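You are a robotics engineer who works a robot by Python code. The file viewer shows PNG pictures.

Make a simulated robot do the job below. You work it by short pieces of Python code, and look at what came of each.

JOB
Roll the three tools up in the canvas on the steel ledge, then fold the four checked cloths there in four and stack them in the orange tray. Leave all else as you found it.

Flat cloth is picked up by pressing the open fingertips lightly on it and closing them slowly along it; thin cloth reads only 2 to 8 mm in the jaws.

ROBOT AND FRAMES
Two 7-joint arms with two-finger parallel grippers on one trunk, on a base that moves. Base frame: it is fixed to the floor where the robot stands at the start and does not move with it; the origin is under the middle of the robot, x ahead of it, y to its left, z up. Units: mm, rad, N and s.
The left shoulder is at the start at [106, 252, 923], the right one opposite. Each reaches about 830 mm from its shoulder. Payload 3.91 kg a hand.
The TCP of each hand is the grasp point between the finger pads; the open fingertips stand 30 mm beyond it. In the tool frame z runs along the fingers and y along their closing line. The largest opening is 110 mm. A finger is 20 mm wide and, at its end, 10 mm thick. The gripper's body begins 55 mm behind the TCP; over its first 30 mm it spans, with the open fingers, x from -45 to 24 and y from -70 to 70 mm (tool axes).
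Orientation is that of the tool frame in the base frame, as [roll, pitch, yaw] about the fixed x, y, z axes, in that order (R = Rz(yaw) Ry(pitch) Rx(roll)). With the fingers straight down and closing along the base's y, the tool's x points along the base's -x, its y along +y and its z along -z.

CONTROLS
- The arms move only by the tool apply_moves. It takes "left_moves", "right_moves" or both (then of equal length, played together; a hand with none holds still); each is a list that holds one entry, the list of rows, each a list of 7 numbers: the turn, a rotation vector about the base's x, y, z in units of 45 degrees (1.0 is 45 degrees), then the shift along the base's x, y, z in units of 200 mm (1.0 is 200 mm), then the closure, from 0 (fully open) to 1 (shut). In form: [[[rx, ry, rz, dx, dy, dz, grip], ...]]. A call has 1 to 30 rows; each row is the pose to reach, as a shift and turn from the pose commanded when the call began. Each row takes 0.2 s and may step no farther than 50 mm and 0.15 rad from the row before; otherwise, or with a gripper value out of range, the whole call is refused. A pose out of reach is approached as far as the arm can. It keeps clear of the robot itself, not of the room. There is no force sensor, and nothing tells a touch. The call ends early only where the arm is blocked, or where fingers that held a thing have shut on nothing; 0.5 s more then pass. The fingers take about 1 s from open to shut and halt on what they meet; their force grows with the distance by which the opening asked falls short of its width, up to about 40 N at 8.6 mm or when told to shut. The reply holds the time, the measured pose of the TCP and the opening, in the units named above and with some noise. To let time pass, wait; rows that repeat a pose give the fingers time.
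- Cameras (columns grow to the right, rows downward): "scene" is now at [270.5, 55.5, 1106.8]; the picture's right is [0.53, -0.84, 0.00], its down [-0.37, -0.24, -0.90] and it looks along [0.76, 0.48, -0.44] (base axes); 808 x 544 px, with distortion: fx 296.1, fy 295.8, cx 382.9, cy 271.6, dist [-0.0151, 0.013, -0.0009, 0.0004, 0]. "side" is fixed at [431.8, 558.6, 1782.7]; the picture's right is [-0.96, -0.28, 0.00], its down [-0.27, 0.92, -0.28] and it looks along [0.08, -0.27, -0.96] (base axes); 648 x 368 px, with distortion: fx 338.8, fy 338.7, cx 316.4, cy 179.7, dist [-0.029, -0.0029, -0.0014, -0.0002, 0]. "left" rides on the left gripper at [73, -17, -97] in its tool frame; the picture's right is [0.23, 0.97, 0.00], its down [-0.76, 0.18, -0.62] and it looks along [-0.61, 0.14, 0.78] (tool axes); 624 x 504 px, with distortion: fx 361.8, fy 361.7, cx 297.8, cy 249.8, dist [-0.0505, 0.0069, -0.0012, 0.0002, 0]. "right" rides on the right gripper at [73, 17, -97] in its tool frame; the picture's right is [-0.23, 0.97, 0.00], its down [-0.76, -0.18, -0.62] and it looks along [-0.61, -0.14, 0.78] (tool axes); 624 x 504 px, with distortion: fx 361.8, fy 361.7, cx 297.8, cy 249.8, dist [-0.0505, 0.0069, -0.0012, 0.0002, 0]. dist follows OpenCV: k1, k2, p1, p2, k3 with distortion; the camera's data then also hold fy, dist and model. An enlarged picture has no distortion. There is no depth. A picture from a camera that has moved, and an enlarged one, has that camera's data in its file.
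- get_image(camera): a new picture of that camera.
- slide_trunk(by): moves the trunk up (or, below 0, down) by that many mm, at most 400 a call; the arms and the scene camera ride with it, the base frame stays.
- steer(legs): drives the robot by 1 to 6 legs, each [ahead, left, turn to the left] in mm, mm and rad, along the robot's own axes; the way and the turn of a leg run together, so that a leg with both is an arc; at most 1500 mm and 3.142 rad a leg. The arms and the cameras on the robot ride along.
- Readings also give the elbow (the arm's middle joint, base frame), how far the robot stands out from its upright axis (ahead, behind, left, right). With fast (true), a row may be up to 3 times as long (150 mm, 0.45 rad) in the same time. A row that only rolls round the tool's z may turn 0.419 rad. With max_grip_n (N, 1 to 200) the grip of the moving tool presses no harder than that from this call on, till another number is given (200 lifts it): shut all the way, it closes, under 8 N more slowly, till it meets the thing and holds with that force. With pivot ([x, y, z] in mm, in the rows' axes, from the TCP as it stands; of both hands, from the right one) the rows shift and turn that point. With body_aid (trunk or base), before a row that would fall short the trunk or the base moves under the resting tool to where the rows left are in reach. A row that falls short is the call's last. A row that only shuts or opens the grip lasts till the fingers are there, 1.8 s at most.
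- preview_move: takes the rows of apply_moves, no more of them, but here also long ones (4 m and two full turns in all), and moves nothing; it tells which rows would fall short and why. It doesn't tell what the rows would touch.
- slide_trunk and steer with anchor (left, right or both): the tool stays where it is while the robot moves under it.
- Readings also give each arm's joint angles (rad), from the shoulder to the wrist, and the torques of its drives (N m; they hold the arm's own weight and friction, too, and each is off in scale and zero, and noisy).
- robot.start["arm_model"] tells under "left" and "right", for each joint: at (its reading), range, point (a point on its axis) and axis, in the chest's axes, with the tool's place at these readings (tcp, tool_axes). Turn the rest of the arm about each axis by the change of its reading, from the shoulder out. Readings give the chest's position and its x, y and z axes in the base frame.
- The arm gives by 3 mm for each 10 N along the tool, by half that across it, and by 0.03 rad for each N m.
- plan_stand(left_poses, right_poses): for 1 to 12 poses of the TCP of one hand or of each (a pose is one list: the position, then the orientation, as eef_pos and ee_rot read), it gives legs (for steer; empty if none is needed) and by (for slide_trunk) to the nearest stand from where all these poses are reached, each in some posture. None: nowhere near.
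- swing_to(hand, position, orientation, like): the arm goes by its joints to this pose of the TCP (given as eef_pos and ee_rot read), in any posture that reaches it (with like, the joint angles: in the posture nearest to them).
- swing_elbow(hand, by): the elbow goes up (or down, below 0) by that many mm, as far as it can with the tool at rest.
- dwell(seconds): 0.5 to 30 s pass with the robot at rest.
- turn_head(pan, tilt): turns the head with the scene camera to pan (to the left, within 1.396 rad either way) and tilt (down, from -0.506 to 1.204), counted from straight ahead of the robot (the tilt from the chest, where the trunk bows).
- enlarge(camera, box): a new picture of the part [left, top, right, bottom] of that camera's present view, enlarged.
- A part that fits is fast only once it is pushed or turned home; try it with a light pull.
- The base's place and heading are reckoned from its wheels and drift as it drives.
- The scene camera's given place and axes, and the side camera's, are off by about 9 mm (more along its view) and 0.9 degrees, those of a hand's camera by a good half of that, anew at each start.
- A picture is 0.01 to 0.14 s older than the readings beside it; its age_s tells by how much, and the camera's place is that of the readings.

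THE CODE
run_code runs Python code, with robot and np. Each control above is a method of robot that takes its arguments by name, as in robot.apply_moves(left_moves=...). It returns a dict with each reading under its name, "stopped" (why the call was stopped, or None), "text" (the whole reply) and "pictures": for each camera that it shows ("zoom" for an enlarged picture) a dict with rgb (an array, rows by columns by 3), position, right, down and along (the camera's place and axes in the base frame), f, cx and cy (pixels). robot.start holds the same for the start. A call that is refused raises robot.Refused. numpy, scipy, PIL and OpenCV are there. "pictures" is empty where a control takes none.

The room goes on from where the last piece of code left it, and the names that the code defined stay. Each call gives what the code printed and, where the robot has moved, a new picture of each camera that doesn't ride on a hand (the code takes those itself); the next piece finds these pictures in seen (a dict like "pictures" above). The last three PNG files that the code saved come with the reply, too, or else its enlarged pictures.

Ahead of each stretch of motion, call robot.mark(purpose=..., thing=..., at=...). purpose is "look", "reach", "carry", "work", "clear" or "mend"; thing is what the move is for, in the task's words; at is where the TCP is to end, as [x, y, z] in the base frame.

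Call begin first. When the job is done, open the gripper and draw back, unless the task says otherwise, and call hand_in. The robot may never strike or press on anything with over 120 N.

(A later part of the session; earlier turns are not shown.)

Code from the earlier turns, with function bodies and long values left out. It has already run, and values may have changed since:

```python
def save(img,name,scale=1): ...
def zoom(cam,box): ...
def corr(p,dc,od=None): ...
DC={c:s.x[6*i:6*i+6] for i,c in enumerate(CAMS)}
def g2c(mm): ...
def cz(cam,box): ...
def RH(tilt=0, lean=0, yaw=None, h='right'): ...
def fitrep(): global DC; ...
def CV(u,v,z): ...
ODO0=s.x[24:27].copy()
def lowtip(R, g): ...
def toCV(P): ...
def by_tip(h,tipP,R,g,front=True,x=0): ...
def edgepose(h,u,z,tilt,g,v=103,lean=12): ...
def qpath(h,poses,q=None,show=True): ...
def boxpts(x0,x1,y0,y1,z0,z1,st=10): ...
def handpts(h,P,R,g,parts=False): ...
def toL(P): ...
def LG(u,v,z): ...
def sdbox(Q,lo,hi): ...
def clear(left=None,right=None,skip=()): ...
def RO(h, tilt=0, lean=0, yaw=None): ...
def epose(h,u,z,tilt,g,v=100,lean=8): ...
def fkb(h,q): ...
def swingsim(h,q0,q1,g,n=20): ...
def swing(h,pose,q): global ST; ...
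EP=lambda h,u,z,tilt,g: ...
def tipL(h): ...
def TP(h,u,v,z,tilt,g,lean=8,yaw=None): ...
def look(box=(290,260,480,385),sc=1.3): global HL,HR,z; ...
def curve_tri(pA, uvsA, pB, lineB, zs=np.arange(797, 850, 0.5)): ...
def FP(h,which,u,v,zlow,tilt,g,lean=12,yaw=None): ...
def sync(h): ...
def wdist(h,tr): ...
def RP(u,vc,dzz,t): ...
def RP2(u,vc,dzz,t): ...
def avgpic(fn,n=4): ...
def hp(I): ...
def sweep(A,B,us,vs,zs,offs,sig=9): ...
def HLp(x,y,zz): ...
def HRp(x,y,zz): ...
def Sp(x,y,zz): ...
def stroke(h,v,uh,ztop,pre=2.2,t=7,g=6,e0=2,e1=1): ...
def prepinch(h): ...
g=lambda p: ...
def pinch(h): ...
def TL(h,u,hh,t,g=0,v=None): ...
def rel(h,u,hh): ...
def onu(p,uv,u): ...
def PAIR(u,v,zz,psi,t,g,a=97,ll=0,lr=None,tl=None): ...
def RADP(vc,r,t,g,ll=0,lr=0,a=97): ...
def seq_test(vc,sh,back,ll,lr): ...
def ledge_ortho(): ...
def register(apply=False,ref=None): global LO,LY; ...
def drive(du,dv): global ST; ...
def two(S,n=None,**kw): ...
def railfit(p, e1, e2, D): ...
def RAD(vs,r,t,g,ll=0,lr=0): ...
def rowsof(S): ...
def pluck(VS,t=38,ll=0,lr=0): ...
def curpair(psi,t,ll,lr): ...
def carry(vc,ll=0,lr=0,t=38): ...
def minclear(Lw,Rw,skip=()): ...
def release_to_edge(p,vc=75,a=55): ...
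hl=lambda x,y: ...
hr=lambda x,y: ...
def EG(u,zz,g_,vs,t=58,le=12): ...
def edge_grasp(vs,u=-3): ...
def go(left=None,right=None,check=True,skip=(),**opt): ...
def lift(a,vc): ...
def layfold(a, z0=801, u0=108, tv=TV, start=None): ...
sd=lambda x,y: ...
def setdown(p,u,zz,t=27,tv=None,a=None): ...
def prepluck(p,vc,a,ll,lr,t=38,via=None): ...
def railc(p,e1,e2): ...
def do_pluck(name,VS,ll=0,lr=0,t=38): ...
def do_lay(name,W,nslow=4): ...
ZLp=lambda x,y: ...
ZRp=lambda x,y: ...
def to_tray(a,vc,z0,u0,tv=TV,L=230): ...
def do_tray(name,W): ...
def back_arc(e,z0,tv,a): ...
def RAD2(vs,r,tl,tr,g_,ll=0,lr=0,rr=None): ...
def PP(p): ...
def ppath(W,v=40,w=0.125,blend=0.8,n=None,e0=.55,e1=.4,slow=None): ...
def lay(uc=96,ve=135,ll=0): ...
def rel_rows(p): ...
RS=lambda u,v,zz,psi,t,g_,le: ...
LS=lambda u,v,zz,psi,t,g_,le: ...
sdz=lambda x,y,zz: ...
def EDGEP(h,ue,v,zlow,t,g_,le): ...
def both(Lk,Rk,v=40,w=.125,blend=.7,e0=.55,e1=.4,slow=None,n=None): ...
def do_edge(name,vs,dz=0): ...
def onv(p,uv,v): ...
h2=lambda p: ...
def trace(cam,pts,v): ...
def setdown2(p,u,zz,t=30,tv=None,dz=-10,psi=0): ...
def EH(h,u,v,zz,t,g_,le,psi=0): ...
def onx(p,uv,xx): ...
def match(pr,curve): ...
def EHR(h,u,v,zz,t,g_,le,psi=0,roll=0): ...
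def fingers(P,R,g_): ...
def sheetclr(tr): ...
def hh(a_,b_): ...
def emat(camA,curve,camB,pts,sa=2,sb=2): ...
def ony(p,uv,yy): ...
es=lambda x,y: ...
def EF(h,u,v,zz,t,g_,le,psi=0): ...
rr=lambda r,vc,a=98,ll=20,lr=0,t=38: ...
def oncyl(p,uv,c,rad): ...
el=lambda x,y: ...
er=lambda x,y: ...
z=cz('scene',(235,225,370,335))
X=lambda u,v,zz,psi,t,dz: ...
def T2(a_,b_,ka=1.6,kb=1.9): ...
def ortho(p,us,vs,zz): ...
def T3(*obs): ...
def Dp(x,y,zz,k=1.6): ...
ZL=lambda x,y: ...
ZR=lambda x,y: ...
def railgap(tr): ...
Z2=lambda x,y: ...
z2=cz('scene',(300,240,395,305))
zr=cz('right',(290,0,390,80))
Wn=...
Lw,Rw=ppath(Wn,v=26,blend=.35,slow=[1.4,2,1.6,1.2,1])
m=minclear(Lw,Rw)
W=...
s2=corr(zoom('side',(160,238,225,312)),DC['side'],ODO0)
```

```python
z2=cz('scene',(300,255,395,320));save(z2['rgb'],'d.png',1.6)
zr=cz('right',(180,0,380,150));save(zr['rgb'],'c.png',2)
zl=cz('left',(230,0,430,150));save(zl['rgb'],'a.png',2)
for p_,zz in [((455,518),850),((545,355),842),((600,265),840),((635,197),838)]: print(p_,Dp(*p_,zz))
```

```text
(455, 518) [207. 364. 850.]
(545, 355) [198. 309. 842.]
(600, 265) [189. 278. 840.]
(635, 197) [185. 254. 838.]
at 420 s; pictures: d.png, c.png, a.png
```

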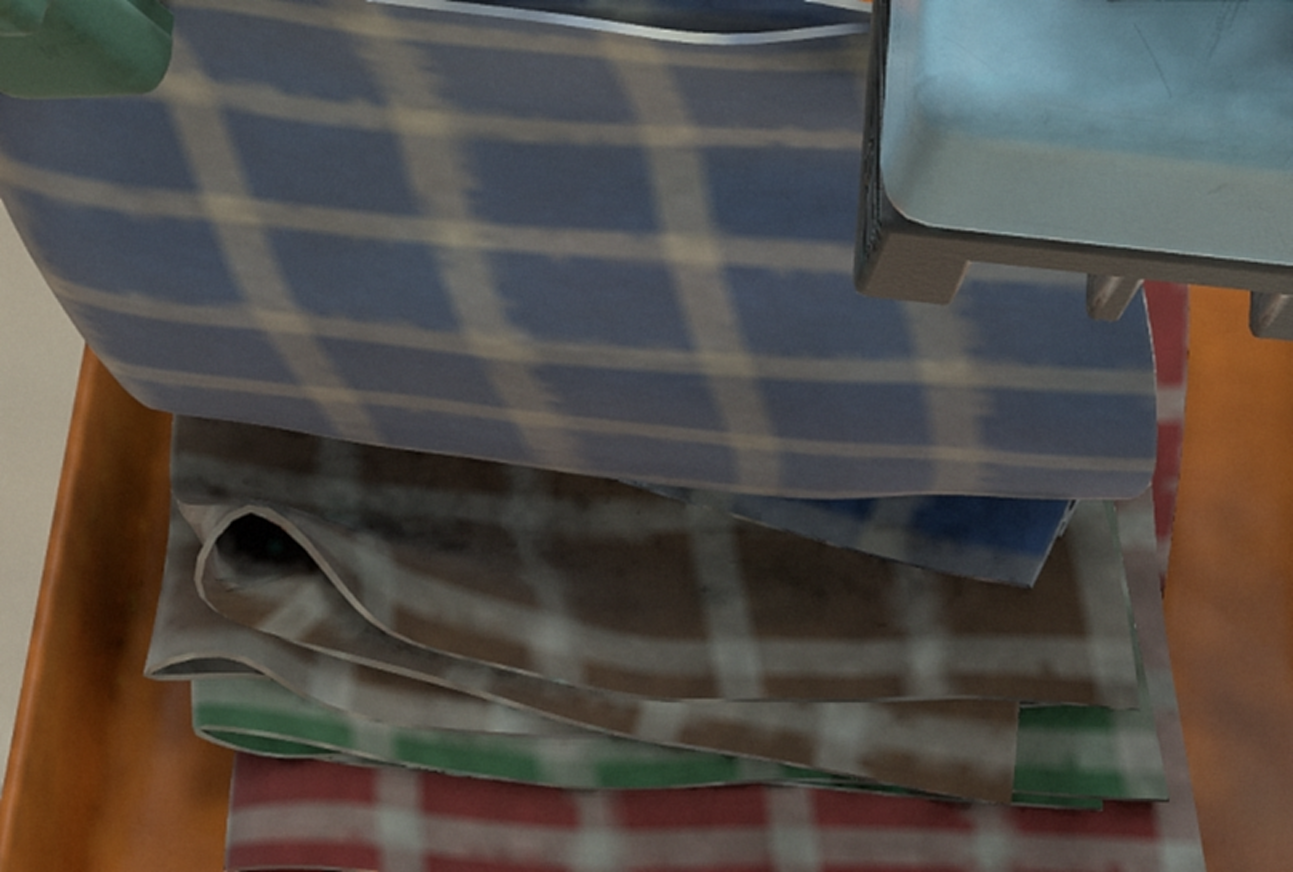

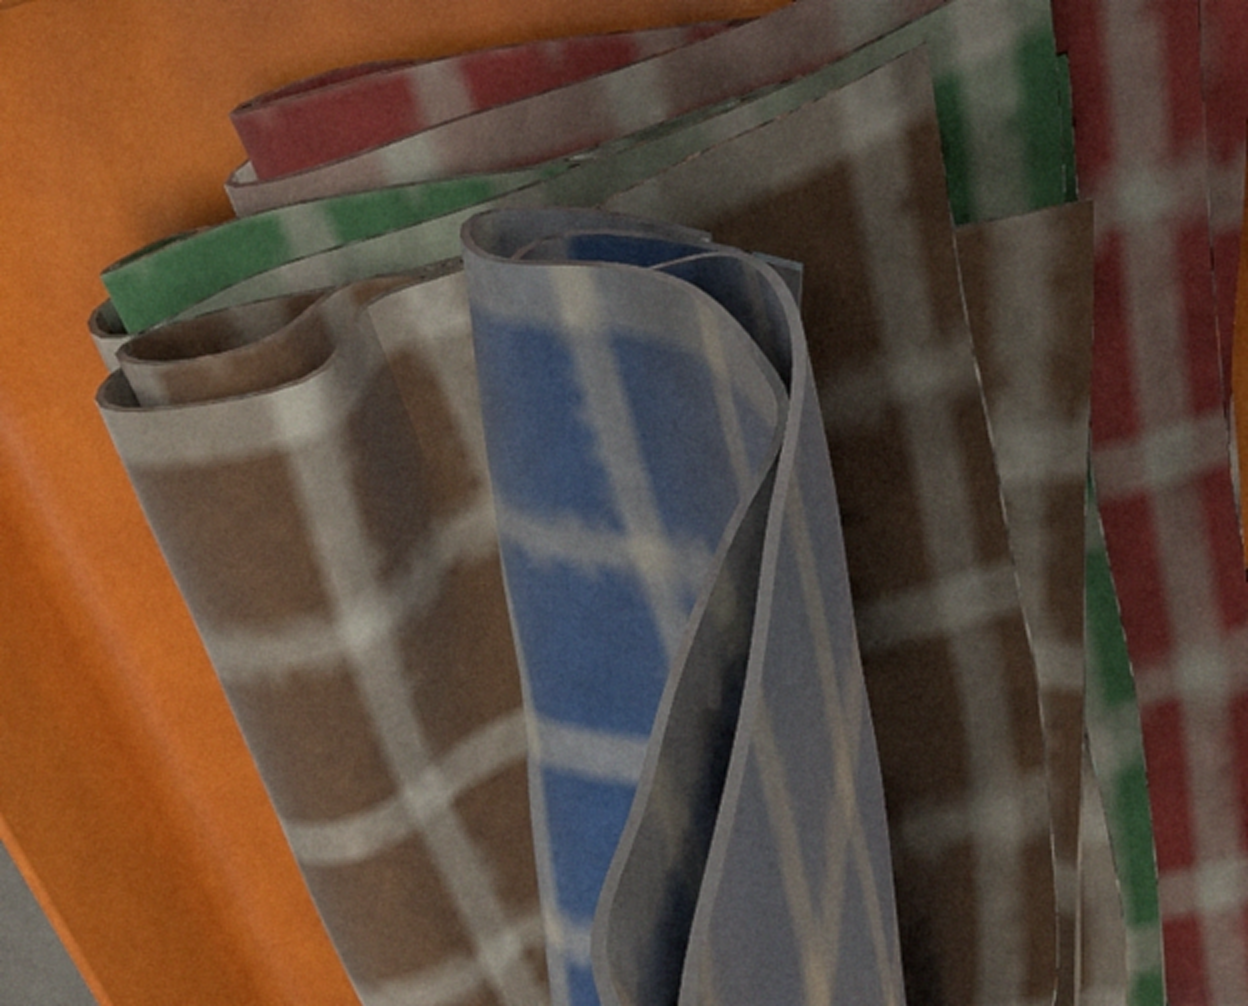

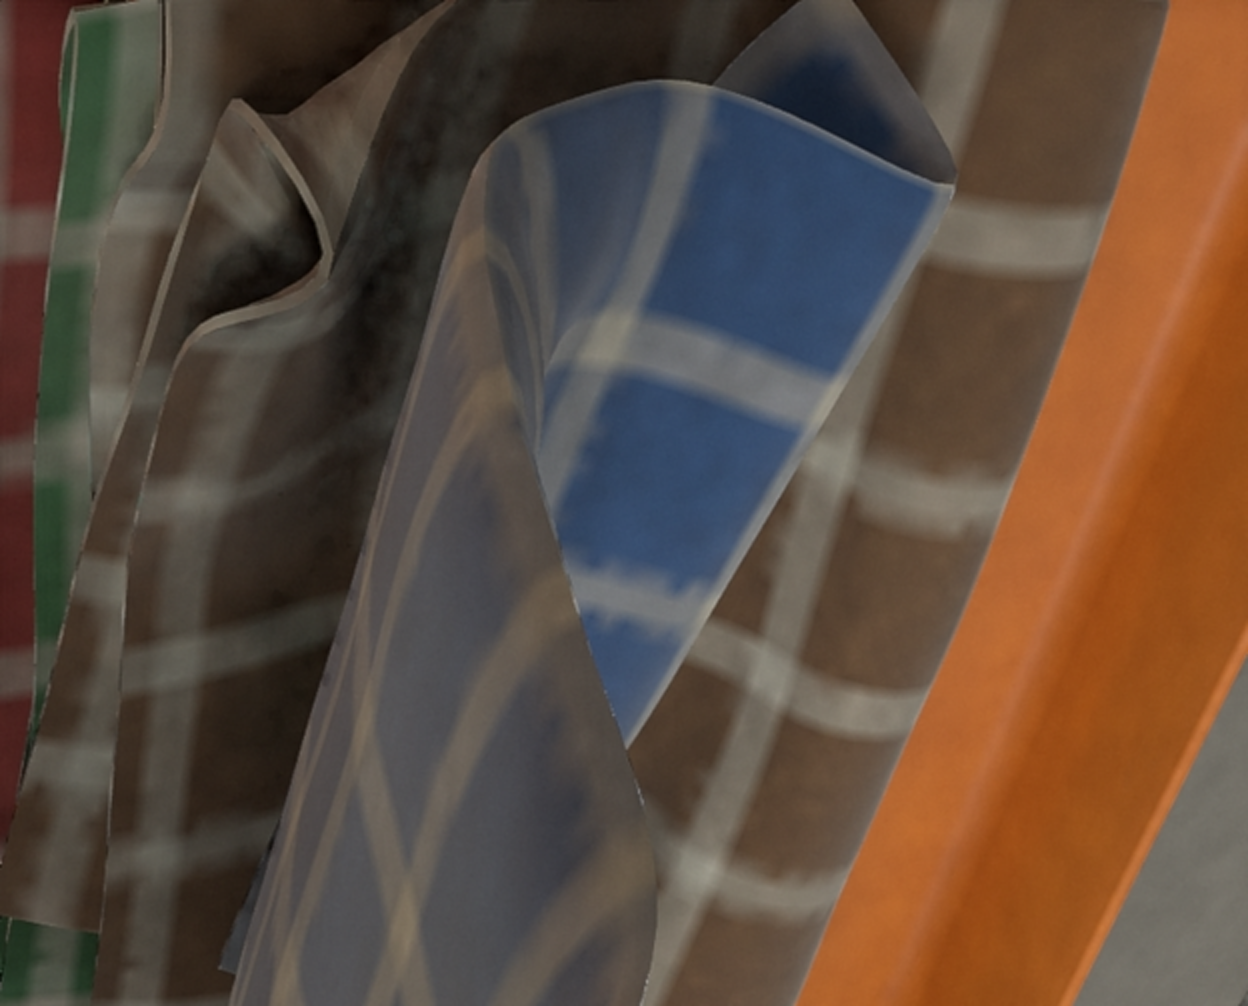

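```python
Wn=[W[-1],X(140,285,1050,-3,22,-5),X(175,281,1088,-3,30,-4),X(228,274,1094,-2,45,-4),X(258,268,1078,-2,54,-4)]
Lw,Rw=ppath(Wn,v=34,blend=.6,slow=[1,1,1,1.2]);print(len(Lw),wdist('left',Lw),wdist('right',Rw));m=minclear(Lw,Rw)
robot.mark(purpose='mend',thing='blue checked cloth, its rolled-under edge shaken out',at=[float(x) for x in Rw[-1][0]])
if m>8 and min(railgap(Lw)+railgap(Rw))>15: r=go(Lw,Rw,check=False);W=Wn
look((280,190,430,350))
s2=corr(zoom('side',(130,225,215,320)),DC['side'],ODO0);save(s2['rgb'],'d.png',1.6)
```

```text
8 [348. 360. 371. 376. 377. 379. 382. 384.] [398. 408. 416. 419. 419. 419. 420. 421.]
clearance: {'hh': (42.6, 5)}
PREVIEW every row is in reach
t=422.2 left pos [ 768.9  674.7 1097.1] err [-0.19  0.26 -0.15] rot err [ 0.   0.1 -0. ] gap 2.6 q [ 2.2   0.68 -1.81  2.05  0.76 -1.06 -0.02] elbow [503.1, 991.9, 1251.0] F [ 0.9  1.  23.7]
t=422.2 right pos [ 772.8  560.6 1093.3] err [0.16 0.58 0.05] rot err [ 0.   0.3 -0.1] gap 2.6 q [ 1.84  0.37 -1.41  1.9   0.61 -1.43 -0.14] elbow [594.1, 213.0, 1159.0] F [ 6.6  3.8 28.7]
at 424 s; pictures: scene, side, a.png, b.png, d.png
```

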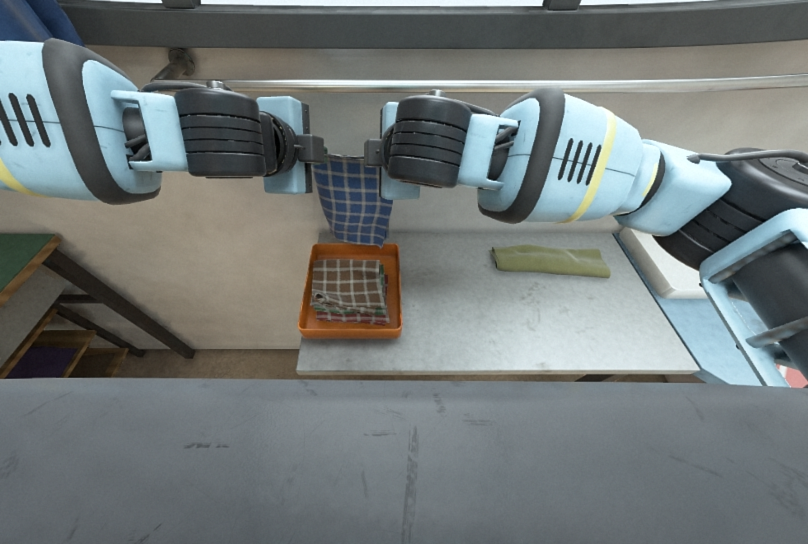

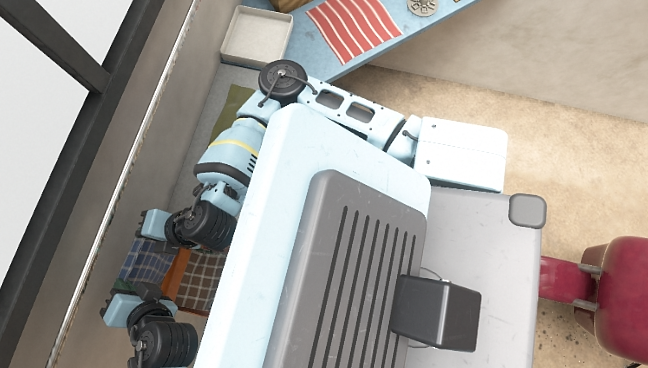

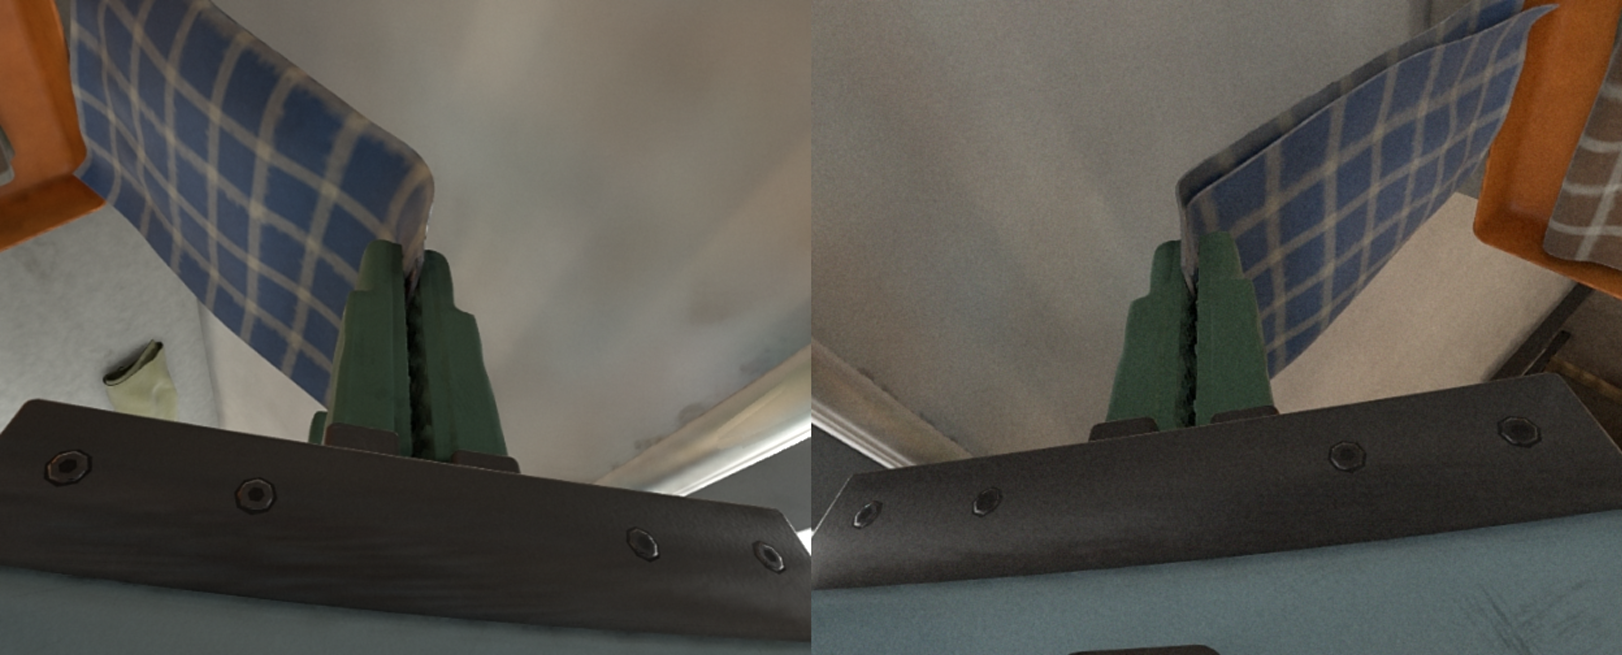

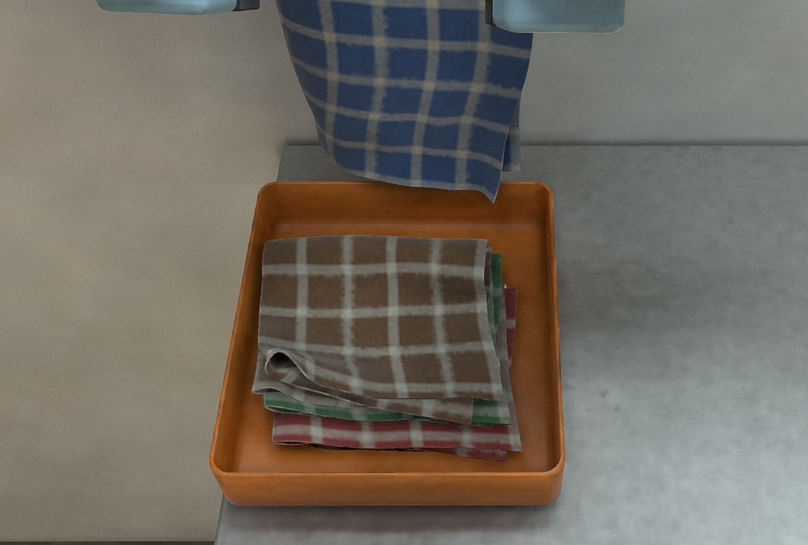

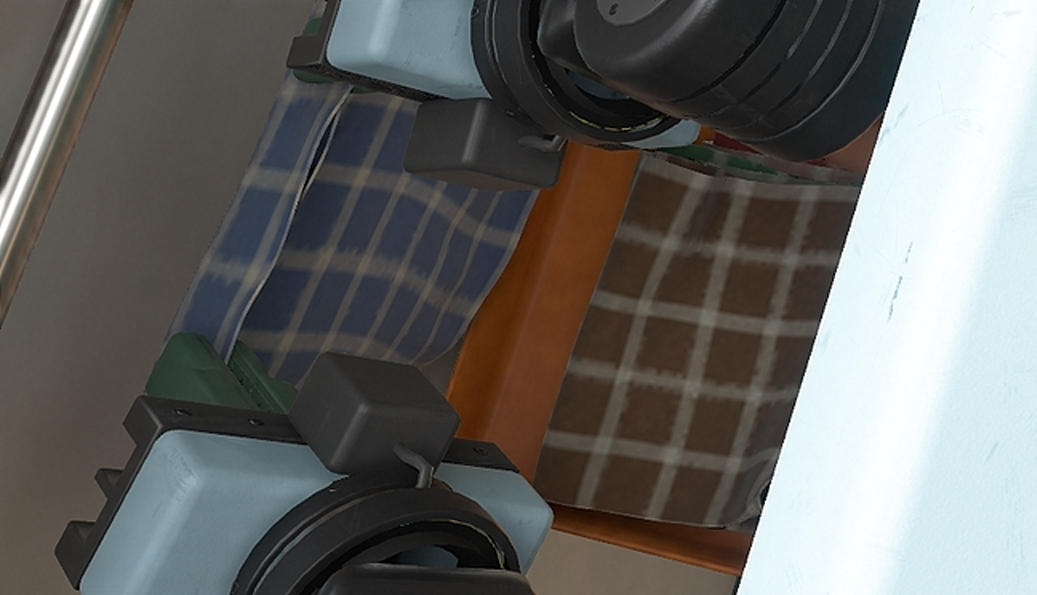

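```python
print('tip',*T3((z,(493,202)),hl(75,174),hr(1557,6)))
print('brown far-left',*T3((z,(263,243)),hr(1543,250)))
print('brown far-right',*T3((z,(487,240)),hl(13,178)))
S2=lambda x,y:(s2,(x/1.6,y/1.6))
for n,b_,s_ in [('A',(301,272),(598,450)),('B',(347,270),(622,377)),('C',(391,268),(645,305)),('D',(437,271),(665,240)),('A2',(301,314),(668,462)),('D2',(438,312),(723,258))]:
    x,e=T3((z,b_),S2(*s_));print(n,x,e)
for p_ in [(455,190),(415,186),(372,179),(335,163),(518,170)]: print(p_,Sp(*p_,853))
```

```text
tip [258. 220. 852.] [3.8 2.4 2.2]
brown far-left [234. 374. 834.] [1.3 1.3]
brown far-right [228. 224. 844.] [1.1 1.1]
A [224. 353. 813.] [3.2 3.2]
B [222. 321. 818.] [3. 3.]
C [219. 290. 824.] [2.1 2.1]
D [222. 261. 817.] [3. 3.]
A2 [195. 352. 805.] [3.7 3.7]
D2 [199. 262. 802.] [4.5 4.5]
(455, 190) [262. 246. 853.]
(415, 186) [266. 273. 853.]
(372, 179) [272. 302. 853.]
(335, 163) [287. 328. 853.]
(518, 170) [280. 204. 853.]
at 424 s; pictures: none, as the robot has not moved
```

```python
Wn=[W[-1],X(256,268,1057,-2,53,-4),X(228,283,1054,-2,47,-4),X(195,287,1054,-2,37,-4),X(168,287,1049,-2,28,-4),X(148,287,1028,-2,24,-5),X(124,287,1000,-2,20,-7)]
Lw,Rw=ppath(Wn,v=27,blend=.4,slow=[1.4,1.2,1,1,1,1]);print(len(Lw),wdist('left',Lw),wdist('right',Rw));m=minclear(Lw,Rw)
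print([toL(P_+30*R_[:,2])[0][[0,2]].round(0).tolist() for P_,R_,g_ in Rw])
robot.mark(purpose='work',thing='blue checked cloth, laid on the stack from the far side',at=[float(x) for x in Rw[-1][0]])
if m>8 and min(railgap(Lw)+railgap(Rw))>15: r=go(Lw,Rw,check=False);W=Wn
look((280,190,430,350))
s2=corr(zoom('side',(160,238,225,312)),DC['side'],ODO0);save(s2['rgb'],'d.png',1.6)
```

```text
9 [384. 379. 368. 364. 365. 365. 357. 351. 348.] [421. 419. 416. 415. 416. 415. 409. 403. 400.]
clearance: {'hh': (42.6, 4)}
[[255.0, 1066.0], [246.0, 1054.0], [225.0, 1052.0], [203.0, 1052.0], [182.0, 1050.0], [161.0, 1041.0], [143.0, 1022.0], [129.0, 1005.0], [122.0, 996.0]]
PREVIEW every row is in reach
t=426.3 left pos [ 647.2  685.6 1030.6] err [-0.62  0.61 -0.47] rot err [-0.2 -0.4 -0. ] gap 2.6 q [ 2.21  0.76 -1.83  2.19  1.36 -1.14 -0.13] elbow [485.0, 1013.0, 1252.1] F [ 3.1  0.9 25.2]
t=426.3 right pos [ 651.2  571.6 1023.9] err [-0.17  1.03 -0.17] rot err [0.  0.  0.1] gap 2.6 q [ 1.71  0.31 -1.31  1.98  1.09 -1.63 -0.02] elbow [592.0, 229.8, 1124.2] F [ 4.4 -2.6 32.8]
at 427 s; pictures: scene, side, a.png, b.png, d.png
```

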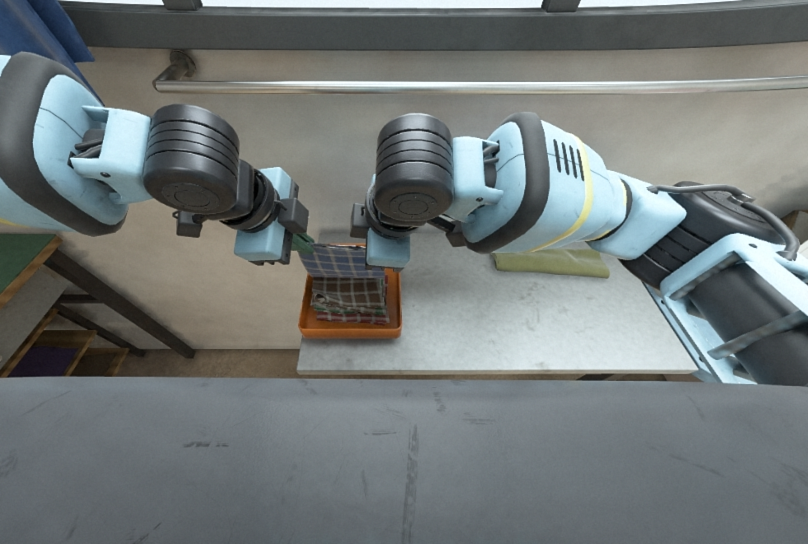

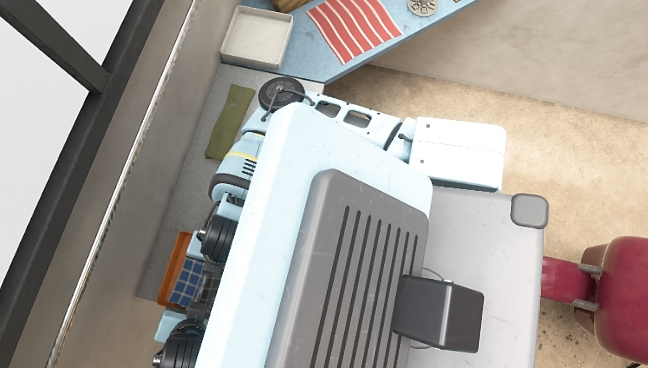

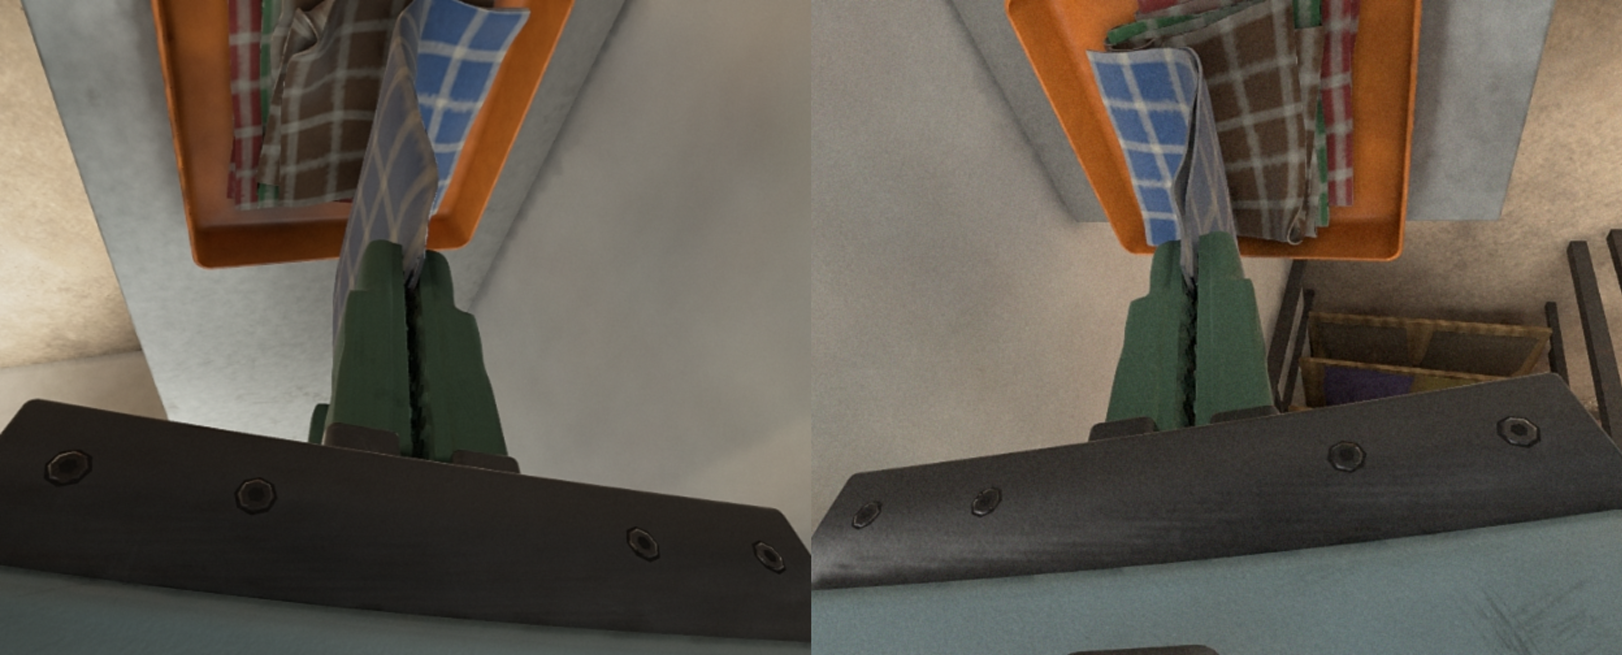

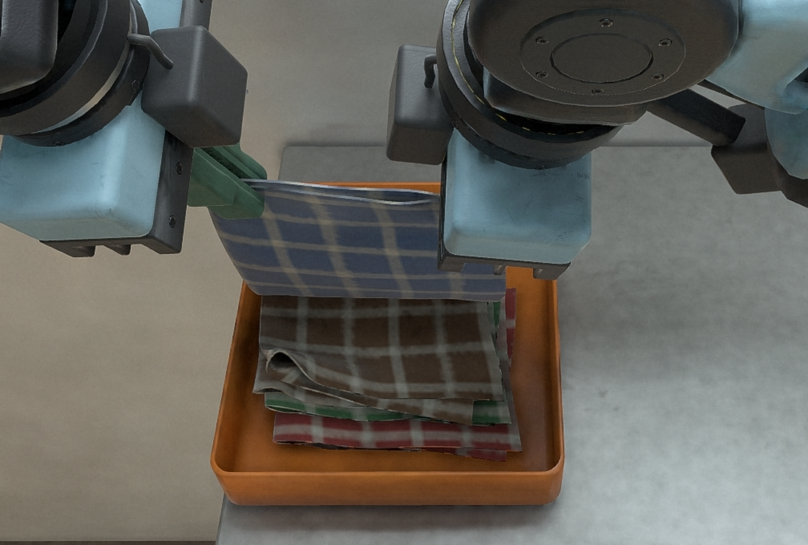

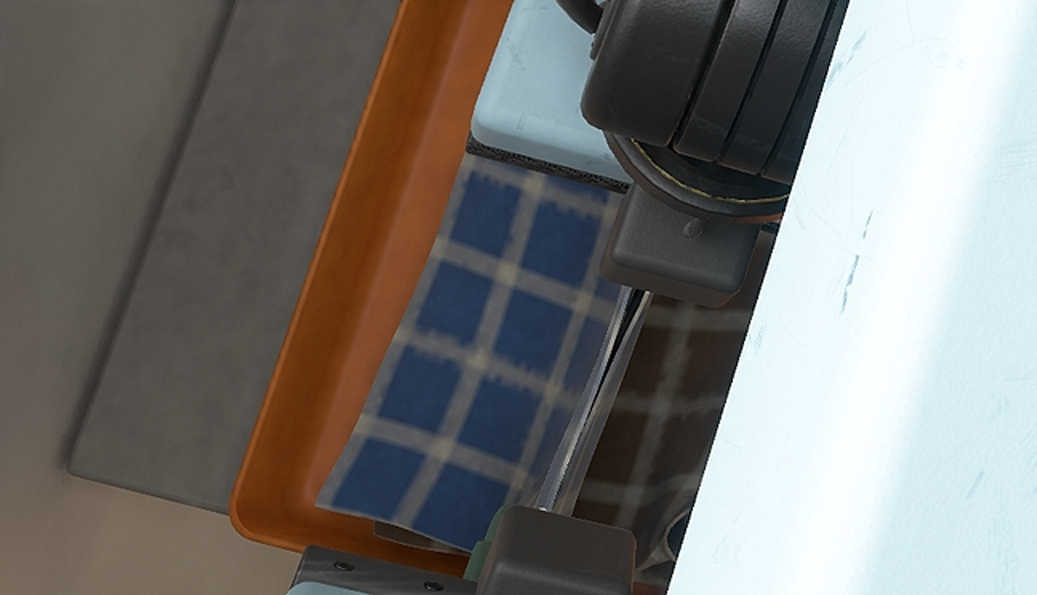

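```python
for p_,zz in [((316,503),850),((388,335),846),((462,170),845),((440,445),850),((480,358),848),((506,270),846),((533,182),845),((375,528),835)]: print(p_,Dp(*p_,zz))
print('A1',*T3(hl(460,50),hr(1181,213)),'B0',*T3(hl(478,108),hr(1135,181)),'A0',*T3(hl(502,57),hr(1144,216)),'Lcorner',*T3(hl(529,12),hr(1151,245)))
print('R corner',[onv(HR,((1087-811.2)/1.3,52/1.3),v).round(0) for v in (220,224,228)])
zr=cz('right',(170,0,330,120));save(zr['rgb'],'c.png',1.7)
```

```text
(316, 503) [253. 370. 850.]
(388, 335) [250. 315. 846.]
(462, 170) [243. 258. 845.]
(440, 445) [220. 343. 850.]
(480, 358) [216. 315. 848.]
(506, 270) [218. 286. 846.]
(533, 182) [219. 256. 845.]
(375, 528) [238. 375. 835.]
A1 [216. 340. 841.] [0.1 0.1] B0 [240. 308. 844.] [0.7 0.7] A0 [244. 339. 844.] [1.3 1.3] Lcorner [247. 365. 848.] [0.7 0.7]
R corner [array([237., 220., 843.]), array([246., 224., 831.]), array([254., 228., 819.])]
at 427 s; pictures: c.png
```

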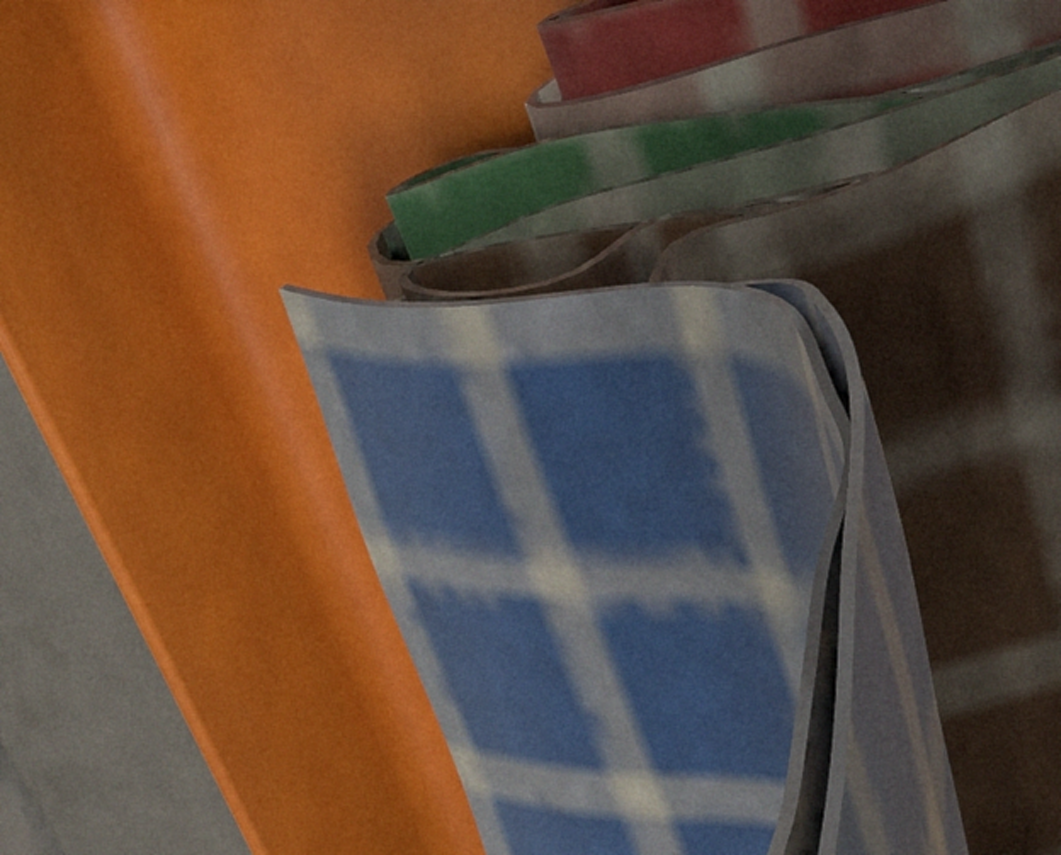

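```python
Wn=[W[-1],X(100,287,984,0,18,-10),X(68,287,947,0,15,-18),X(52,287,920,0,12,-25)]
Lw,Rw=ppath(Wn,v=27,blend=.5);print(len(Lw),wdist('left',Lw),wdist('right',Rw));m=minclear(Lw,Rw)
robot.mark(purpose='work',thing='blue checked cloth, laid on the stack from the far side',at=[float(x) for x in Rw[-1][0]])
if m>8 and min(railgap(Lw)+railgap(Rw))>15: r=go(Lw,Rw,check=False);W=Wn
look((280,190,430,350))
zr=cz('right',(30,30,310,220));zl=cz('left',(320,20,600,210));save(np.vstack([zl['rgb'],zr['rgb']]),'c.png',1.8)
```

```text
6 [340. 326. 317. 310. 308. 308.] [395. 385. 378. 373. 373. 373.]
clearance: {'hh': (43.3, 0)}
PREVIEW every row is in reach
t=428.3 left pos [577.5 679.6 959.8] err [-0.43 -0.46 -1.4 ] rot err [-0.1 -0.   0.1] gap 2.6 q [ 2.09  0.75 -1.91  2.34  1.26 -1.13  0.08] elbow [491.9, 1012.0, 1218.0] F [ 0.4  8.4 30.2]
t=428.3 right pos [584.9 567.4 936.7] err [-0.57  1.57  0.5 ] rot err [ 0.6 -0.1 -0. ] gap 2.6 q [ 1.55  0.34 -1.42  2.1   1.02 -1.56  0.07] elbow [574.0, 220.0, 1068.8] F [ 6.7 -6.  27.3]
at 428 s; pictures: scene, side, a.png, b.png, c.png
```

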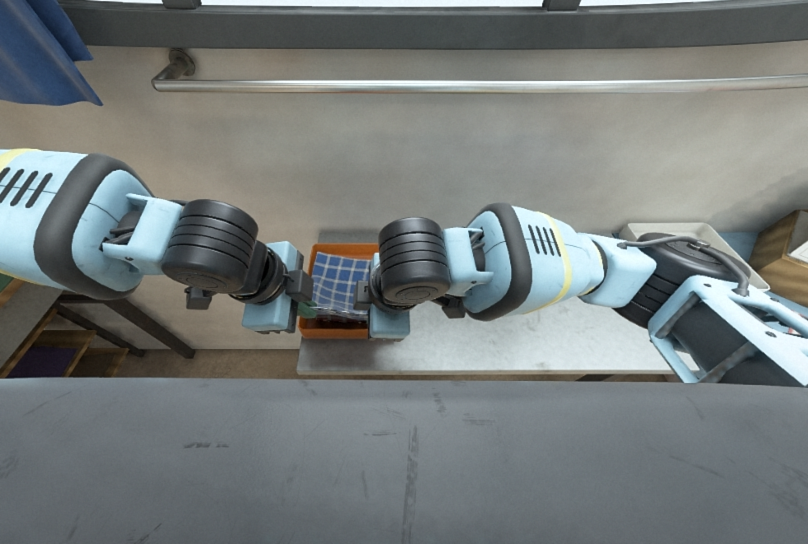

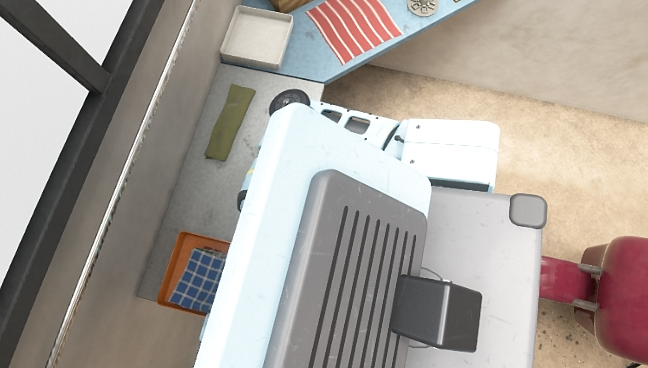

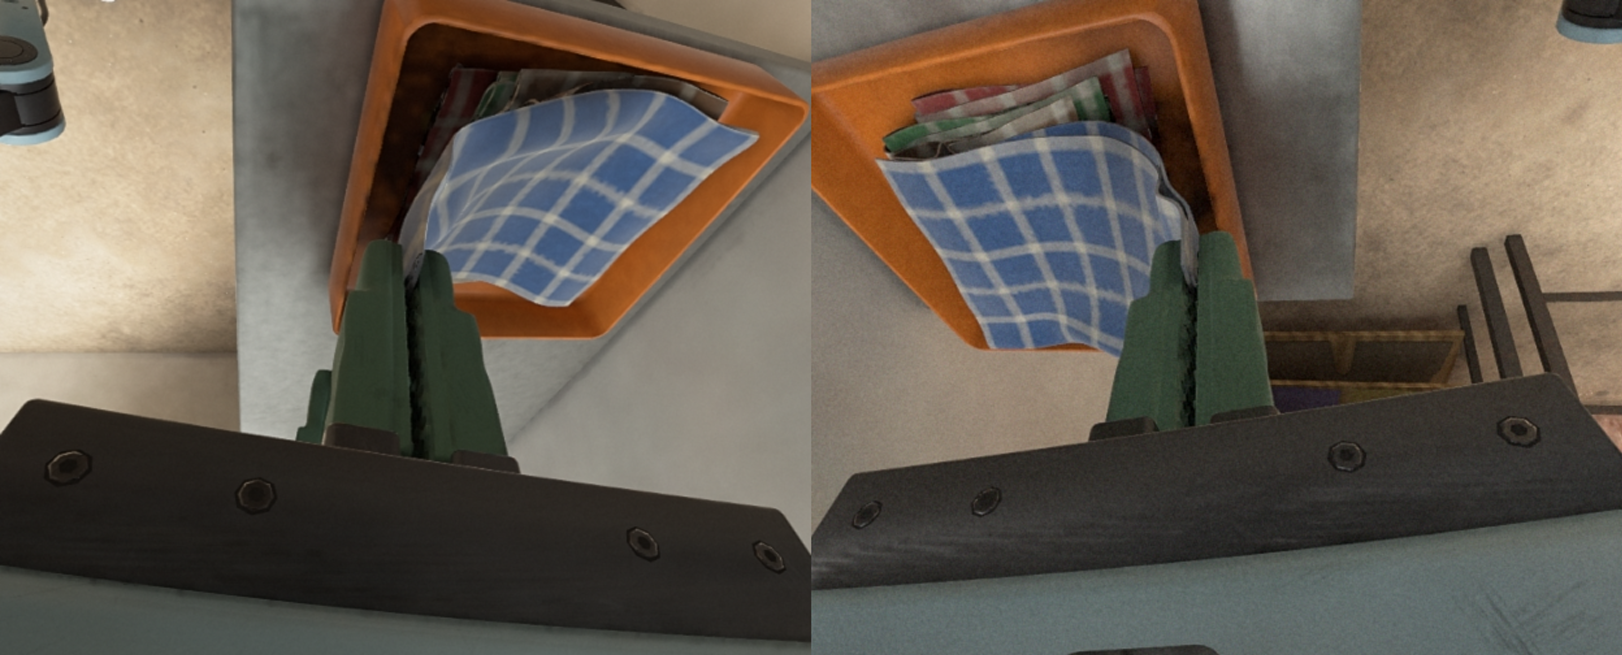

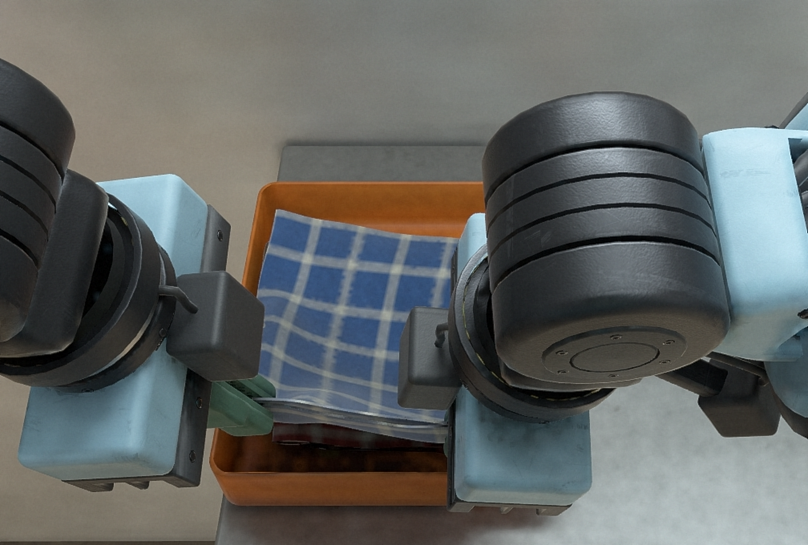

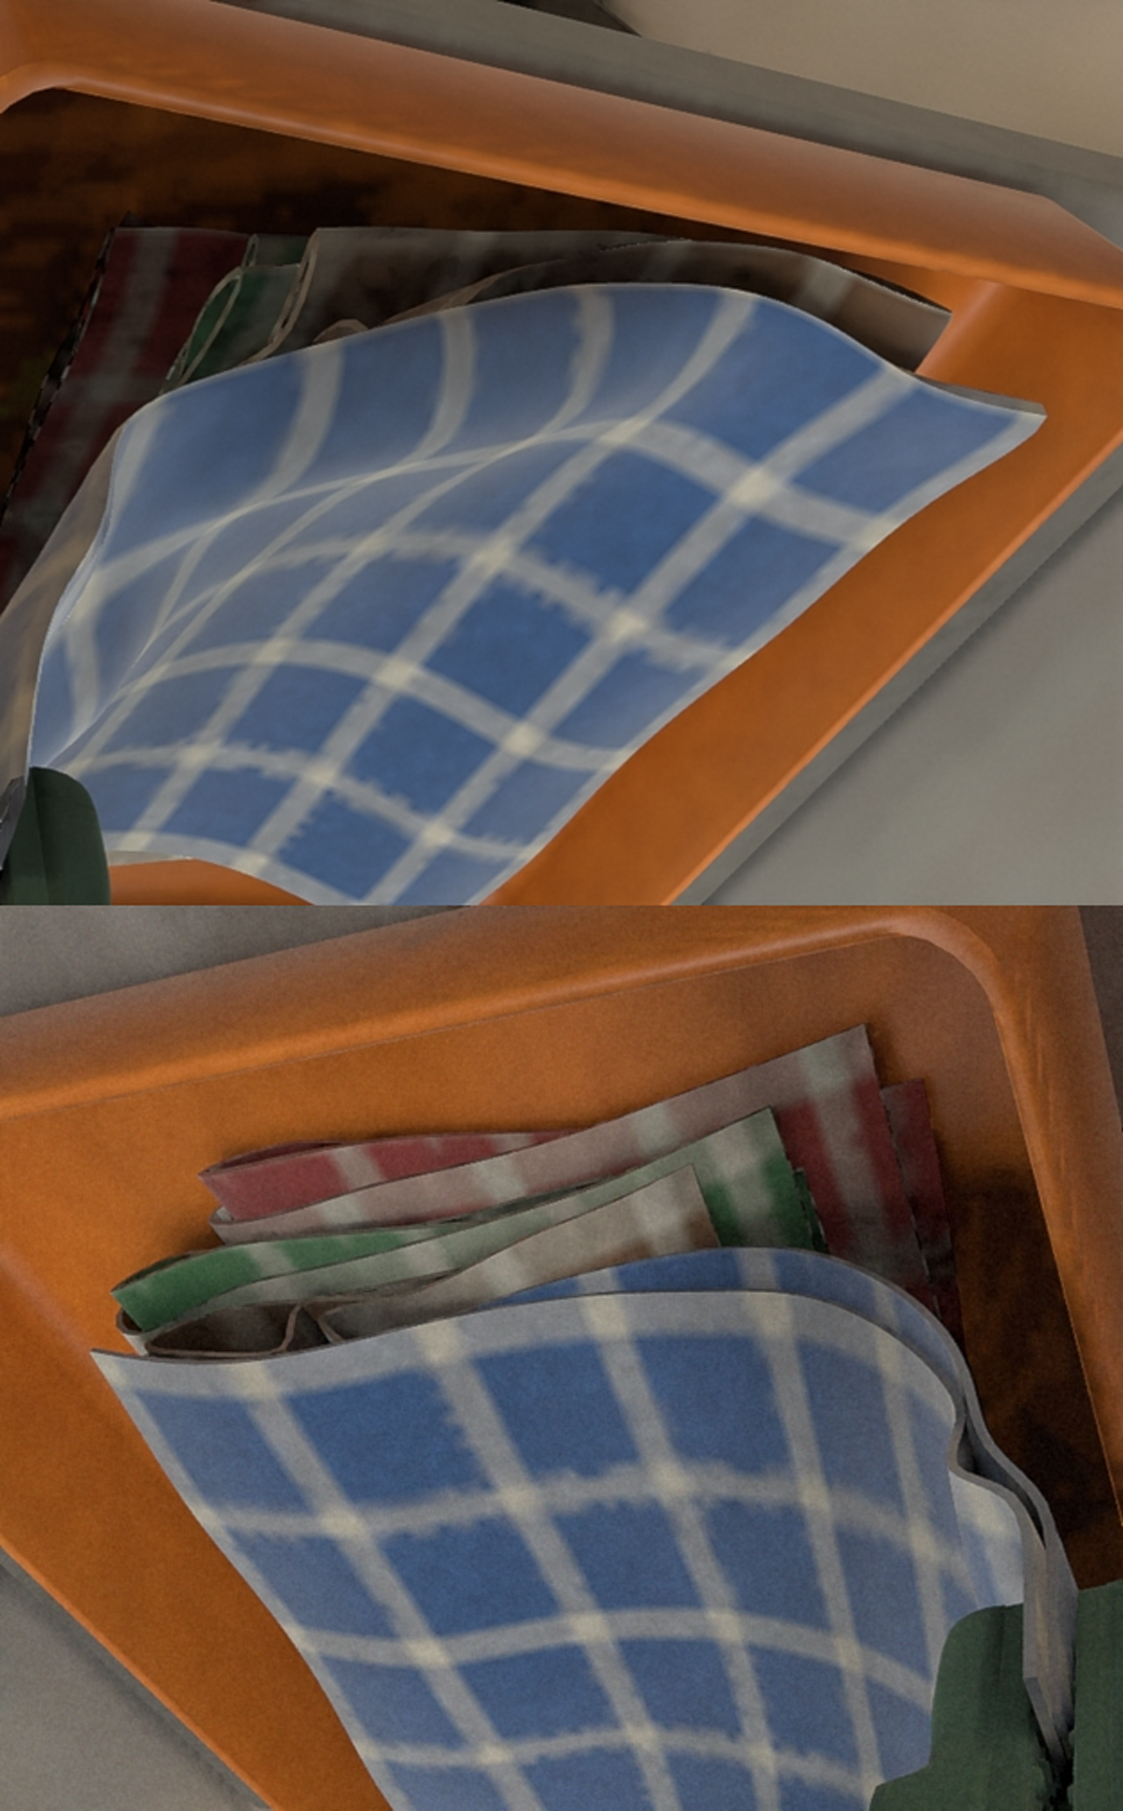

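```python
ZL=lambda x,y:(zl,(x/1.8,y/1.8));ZR=lambda x,y:(zr,(x/1.8,y/1.8-503))
print(zl['rgb'].shape)
ZR=lambda x,y:(zr,(x/1.8,y/1.8-zl['rgb'].shape[0]))
for n,b_,l_ in [('L0',(276,210),(1045,412)),('A1',(307,259),(750,487)),('A2',(296,298),(630,428)),('B1',(351,263),(622,625)),('B2',(340,310),(493,556)),('B3',(332,352),(385,545)),('C1',(396,268),(522,740)),('C2',(388,313),(395,675)),('C3',(383,355),(272,652))]:
    print(n,*T3((z,b_),ZL(*l_)))
for n,b_,r_ in [('D1',(443,271),(342,1525)),('D2',(437,316),(520,1497)),('C1',(396,268),(428,1650)),('C2',(388,313),(587,1627)),('C3',(383,355),(722,1625)),('C4',(381,392),(848,1652))]:
    print(n,*T3((z,b_),ZR(*r_)))
print('right edge')
for p_ in [(91,1351),(245,1360),(430,1322),(600,1297),(770,1292),(885,1325),(955,1410),(955,1470)]: print(p_,onv(*ZR(*p_),221).round(0))
print('left edge')
for p_ in [(1045,412),(900,368),(745,290),(590,286),(455,308),(325,342),(140,410)]: print(p_,onv(*ZL(*p_),368).round(0))
q=cz('right',(40,85,150,160));save(np.clip(q['rgb']*1.5,0,255).astype('uint8'),'c.png',2)
```

```text
(503, 624, 3)
L0 [251. 365. 846.] [0.3 0.3]
A1 [215. 341. 839.] [0.7 0.7]
A2 [187. 346. 835.] [0.4 0.4]
B1 [209. 312. 841.] [1.3 1.3]
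B2 [179. 318. 833.] [0.4 0.4]
B3 [150. 320. 836.] [2.9 2.9]
C1 [205. 283. 842.] [0.8 0.8]
C2 [178. 287. 830.] [1.1 1.1]
C3 [149. 289. 829.] [0.1 0.1]
D1 [200. 253. 845.] [1.3 1.3]
D2 [169. 256. 838.] [1.7 1.7]
C1 [202. 283. 845.] [1. 1.]
C2 [173. 287. 837.] [1. 1.]
C3 [143. 288. 838.] [0.3 0.3]
C4 [113. 286. 848.] [1.7 1.7]
right edge
(91, 1351) [229. 221. 837.]
(245, 1360) [190. 221. 847.]
(430, 1322) [158. 221. 843.]
(600, 1297) [130. 221. 843.]
(770, 1292) [101. 221. 848.]
(885, 1325) [ 81. 221. 860.]
(955, 1410) [ 68. 221. 880.]
(955, 1470) [ 65. 221. 891.]
left edge
(1045, 412) [239. 368. 855.]
(900, 368) [213. 368. 848.]
(745, 290) [195. 368. 830.]
(590, 286) [159. 368. 841.]
(455, 308) [127. 368. 857.]
(325, 342) [101. 368. 874.]
(140, 410) [ 70. 368. 897.]
at 428 s; pictures: c.png
```

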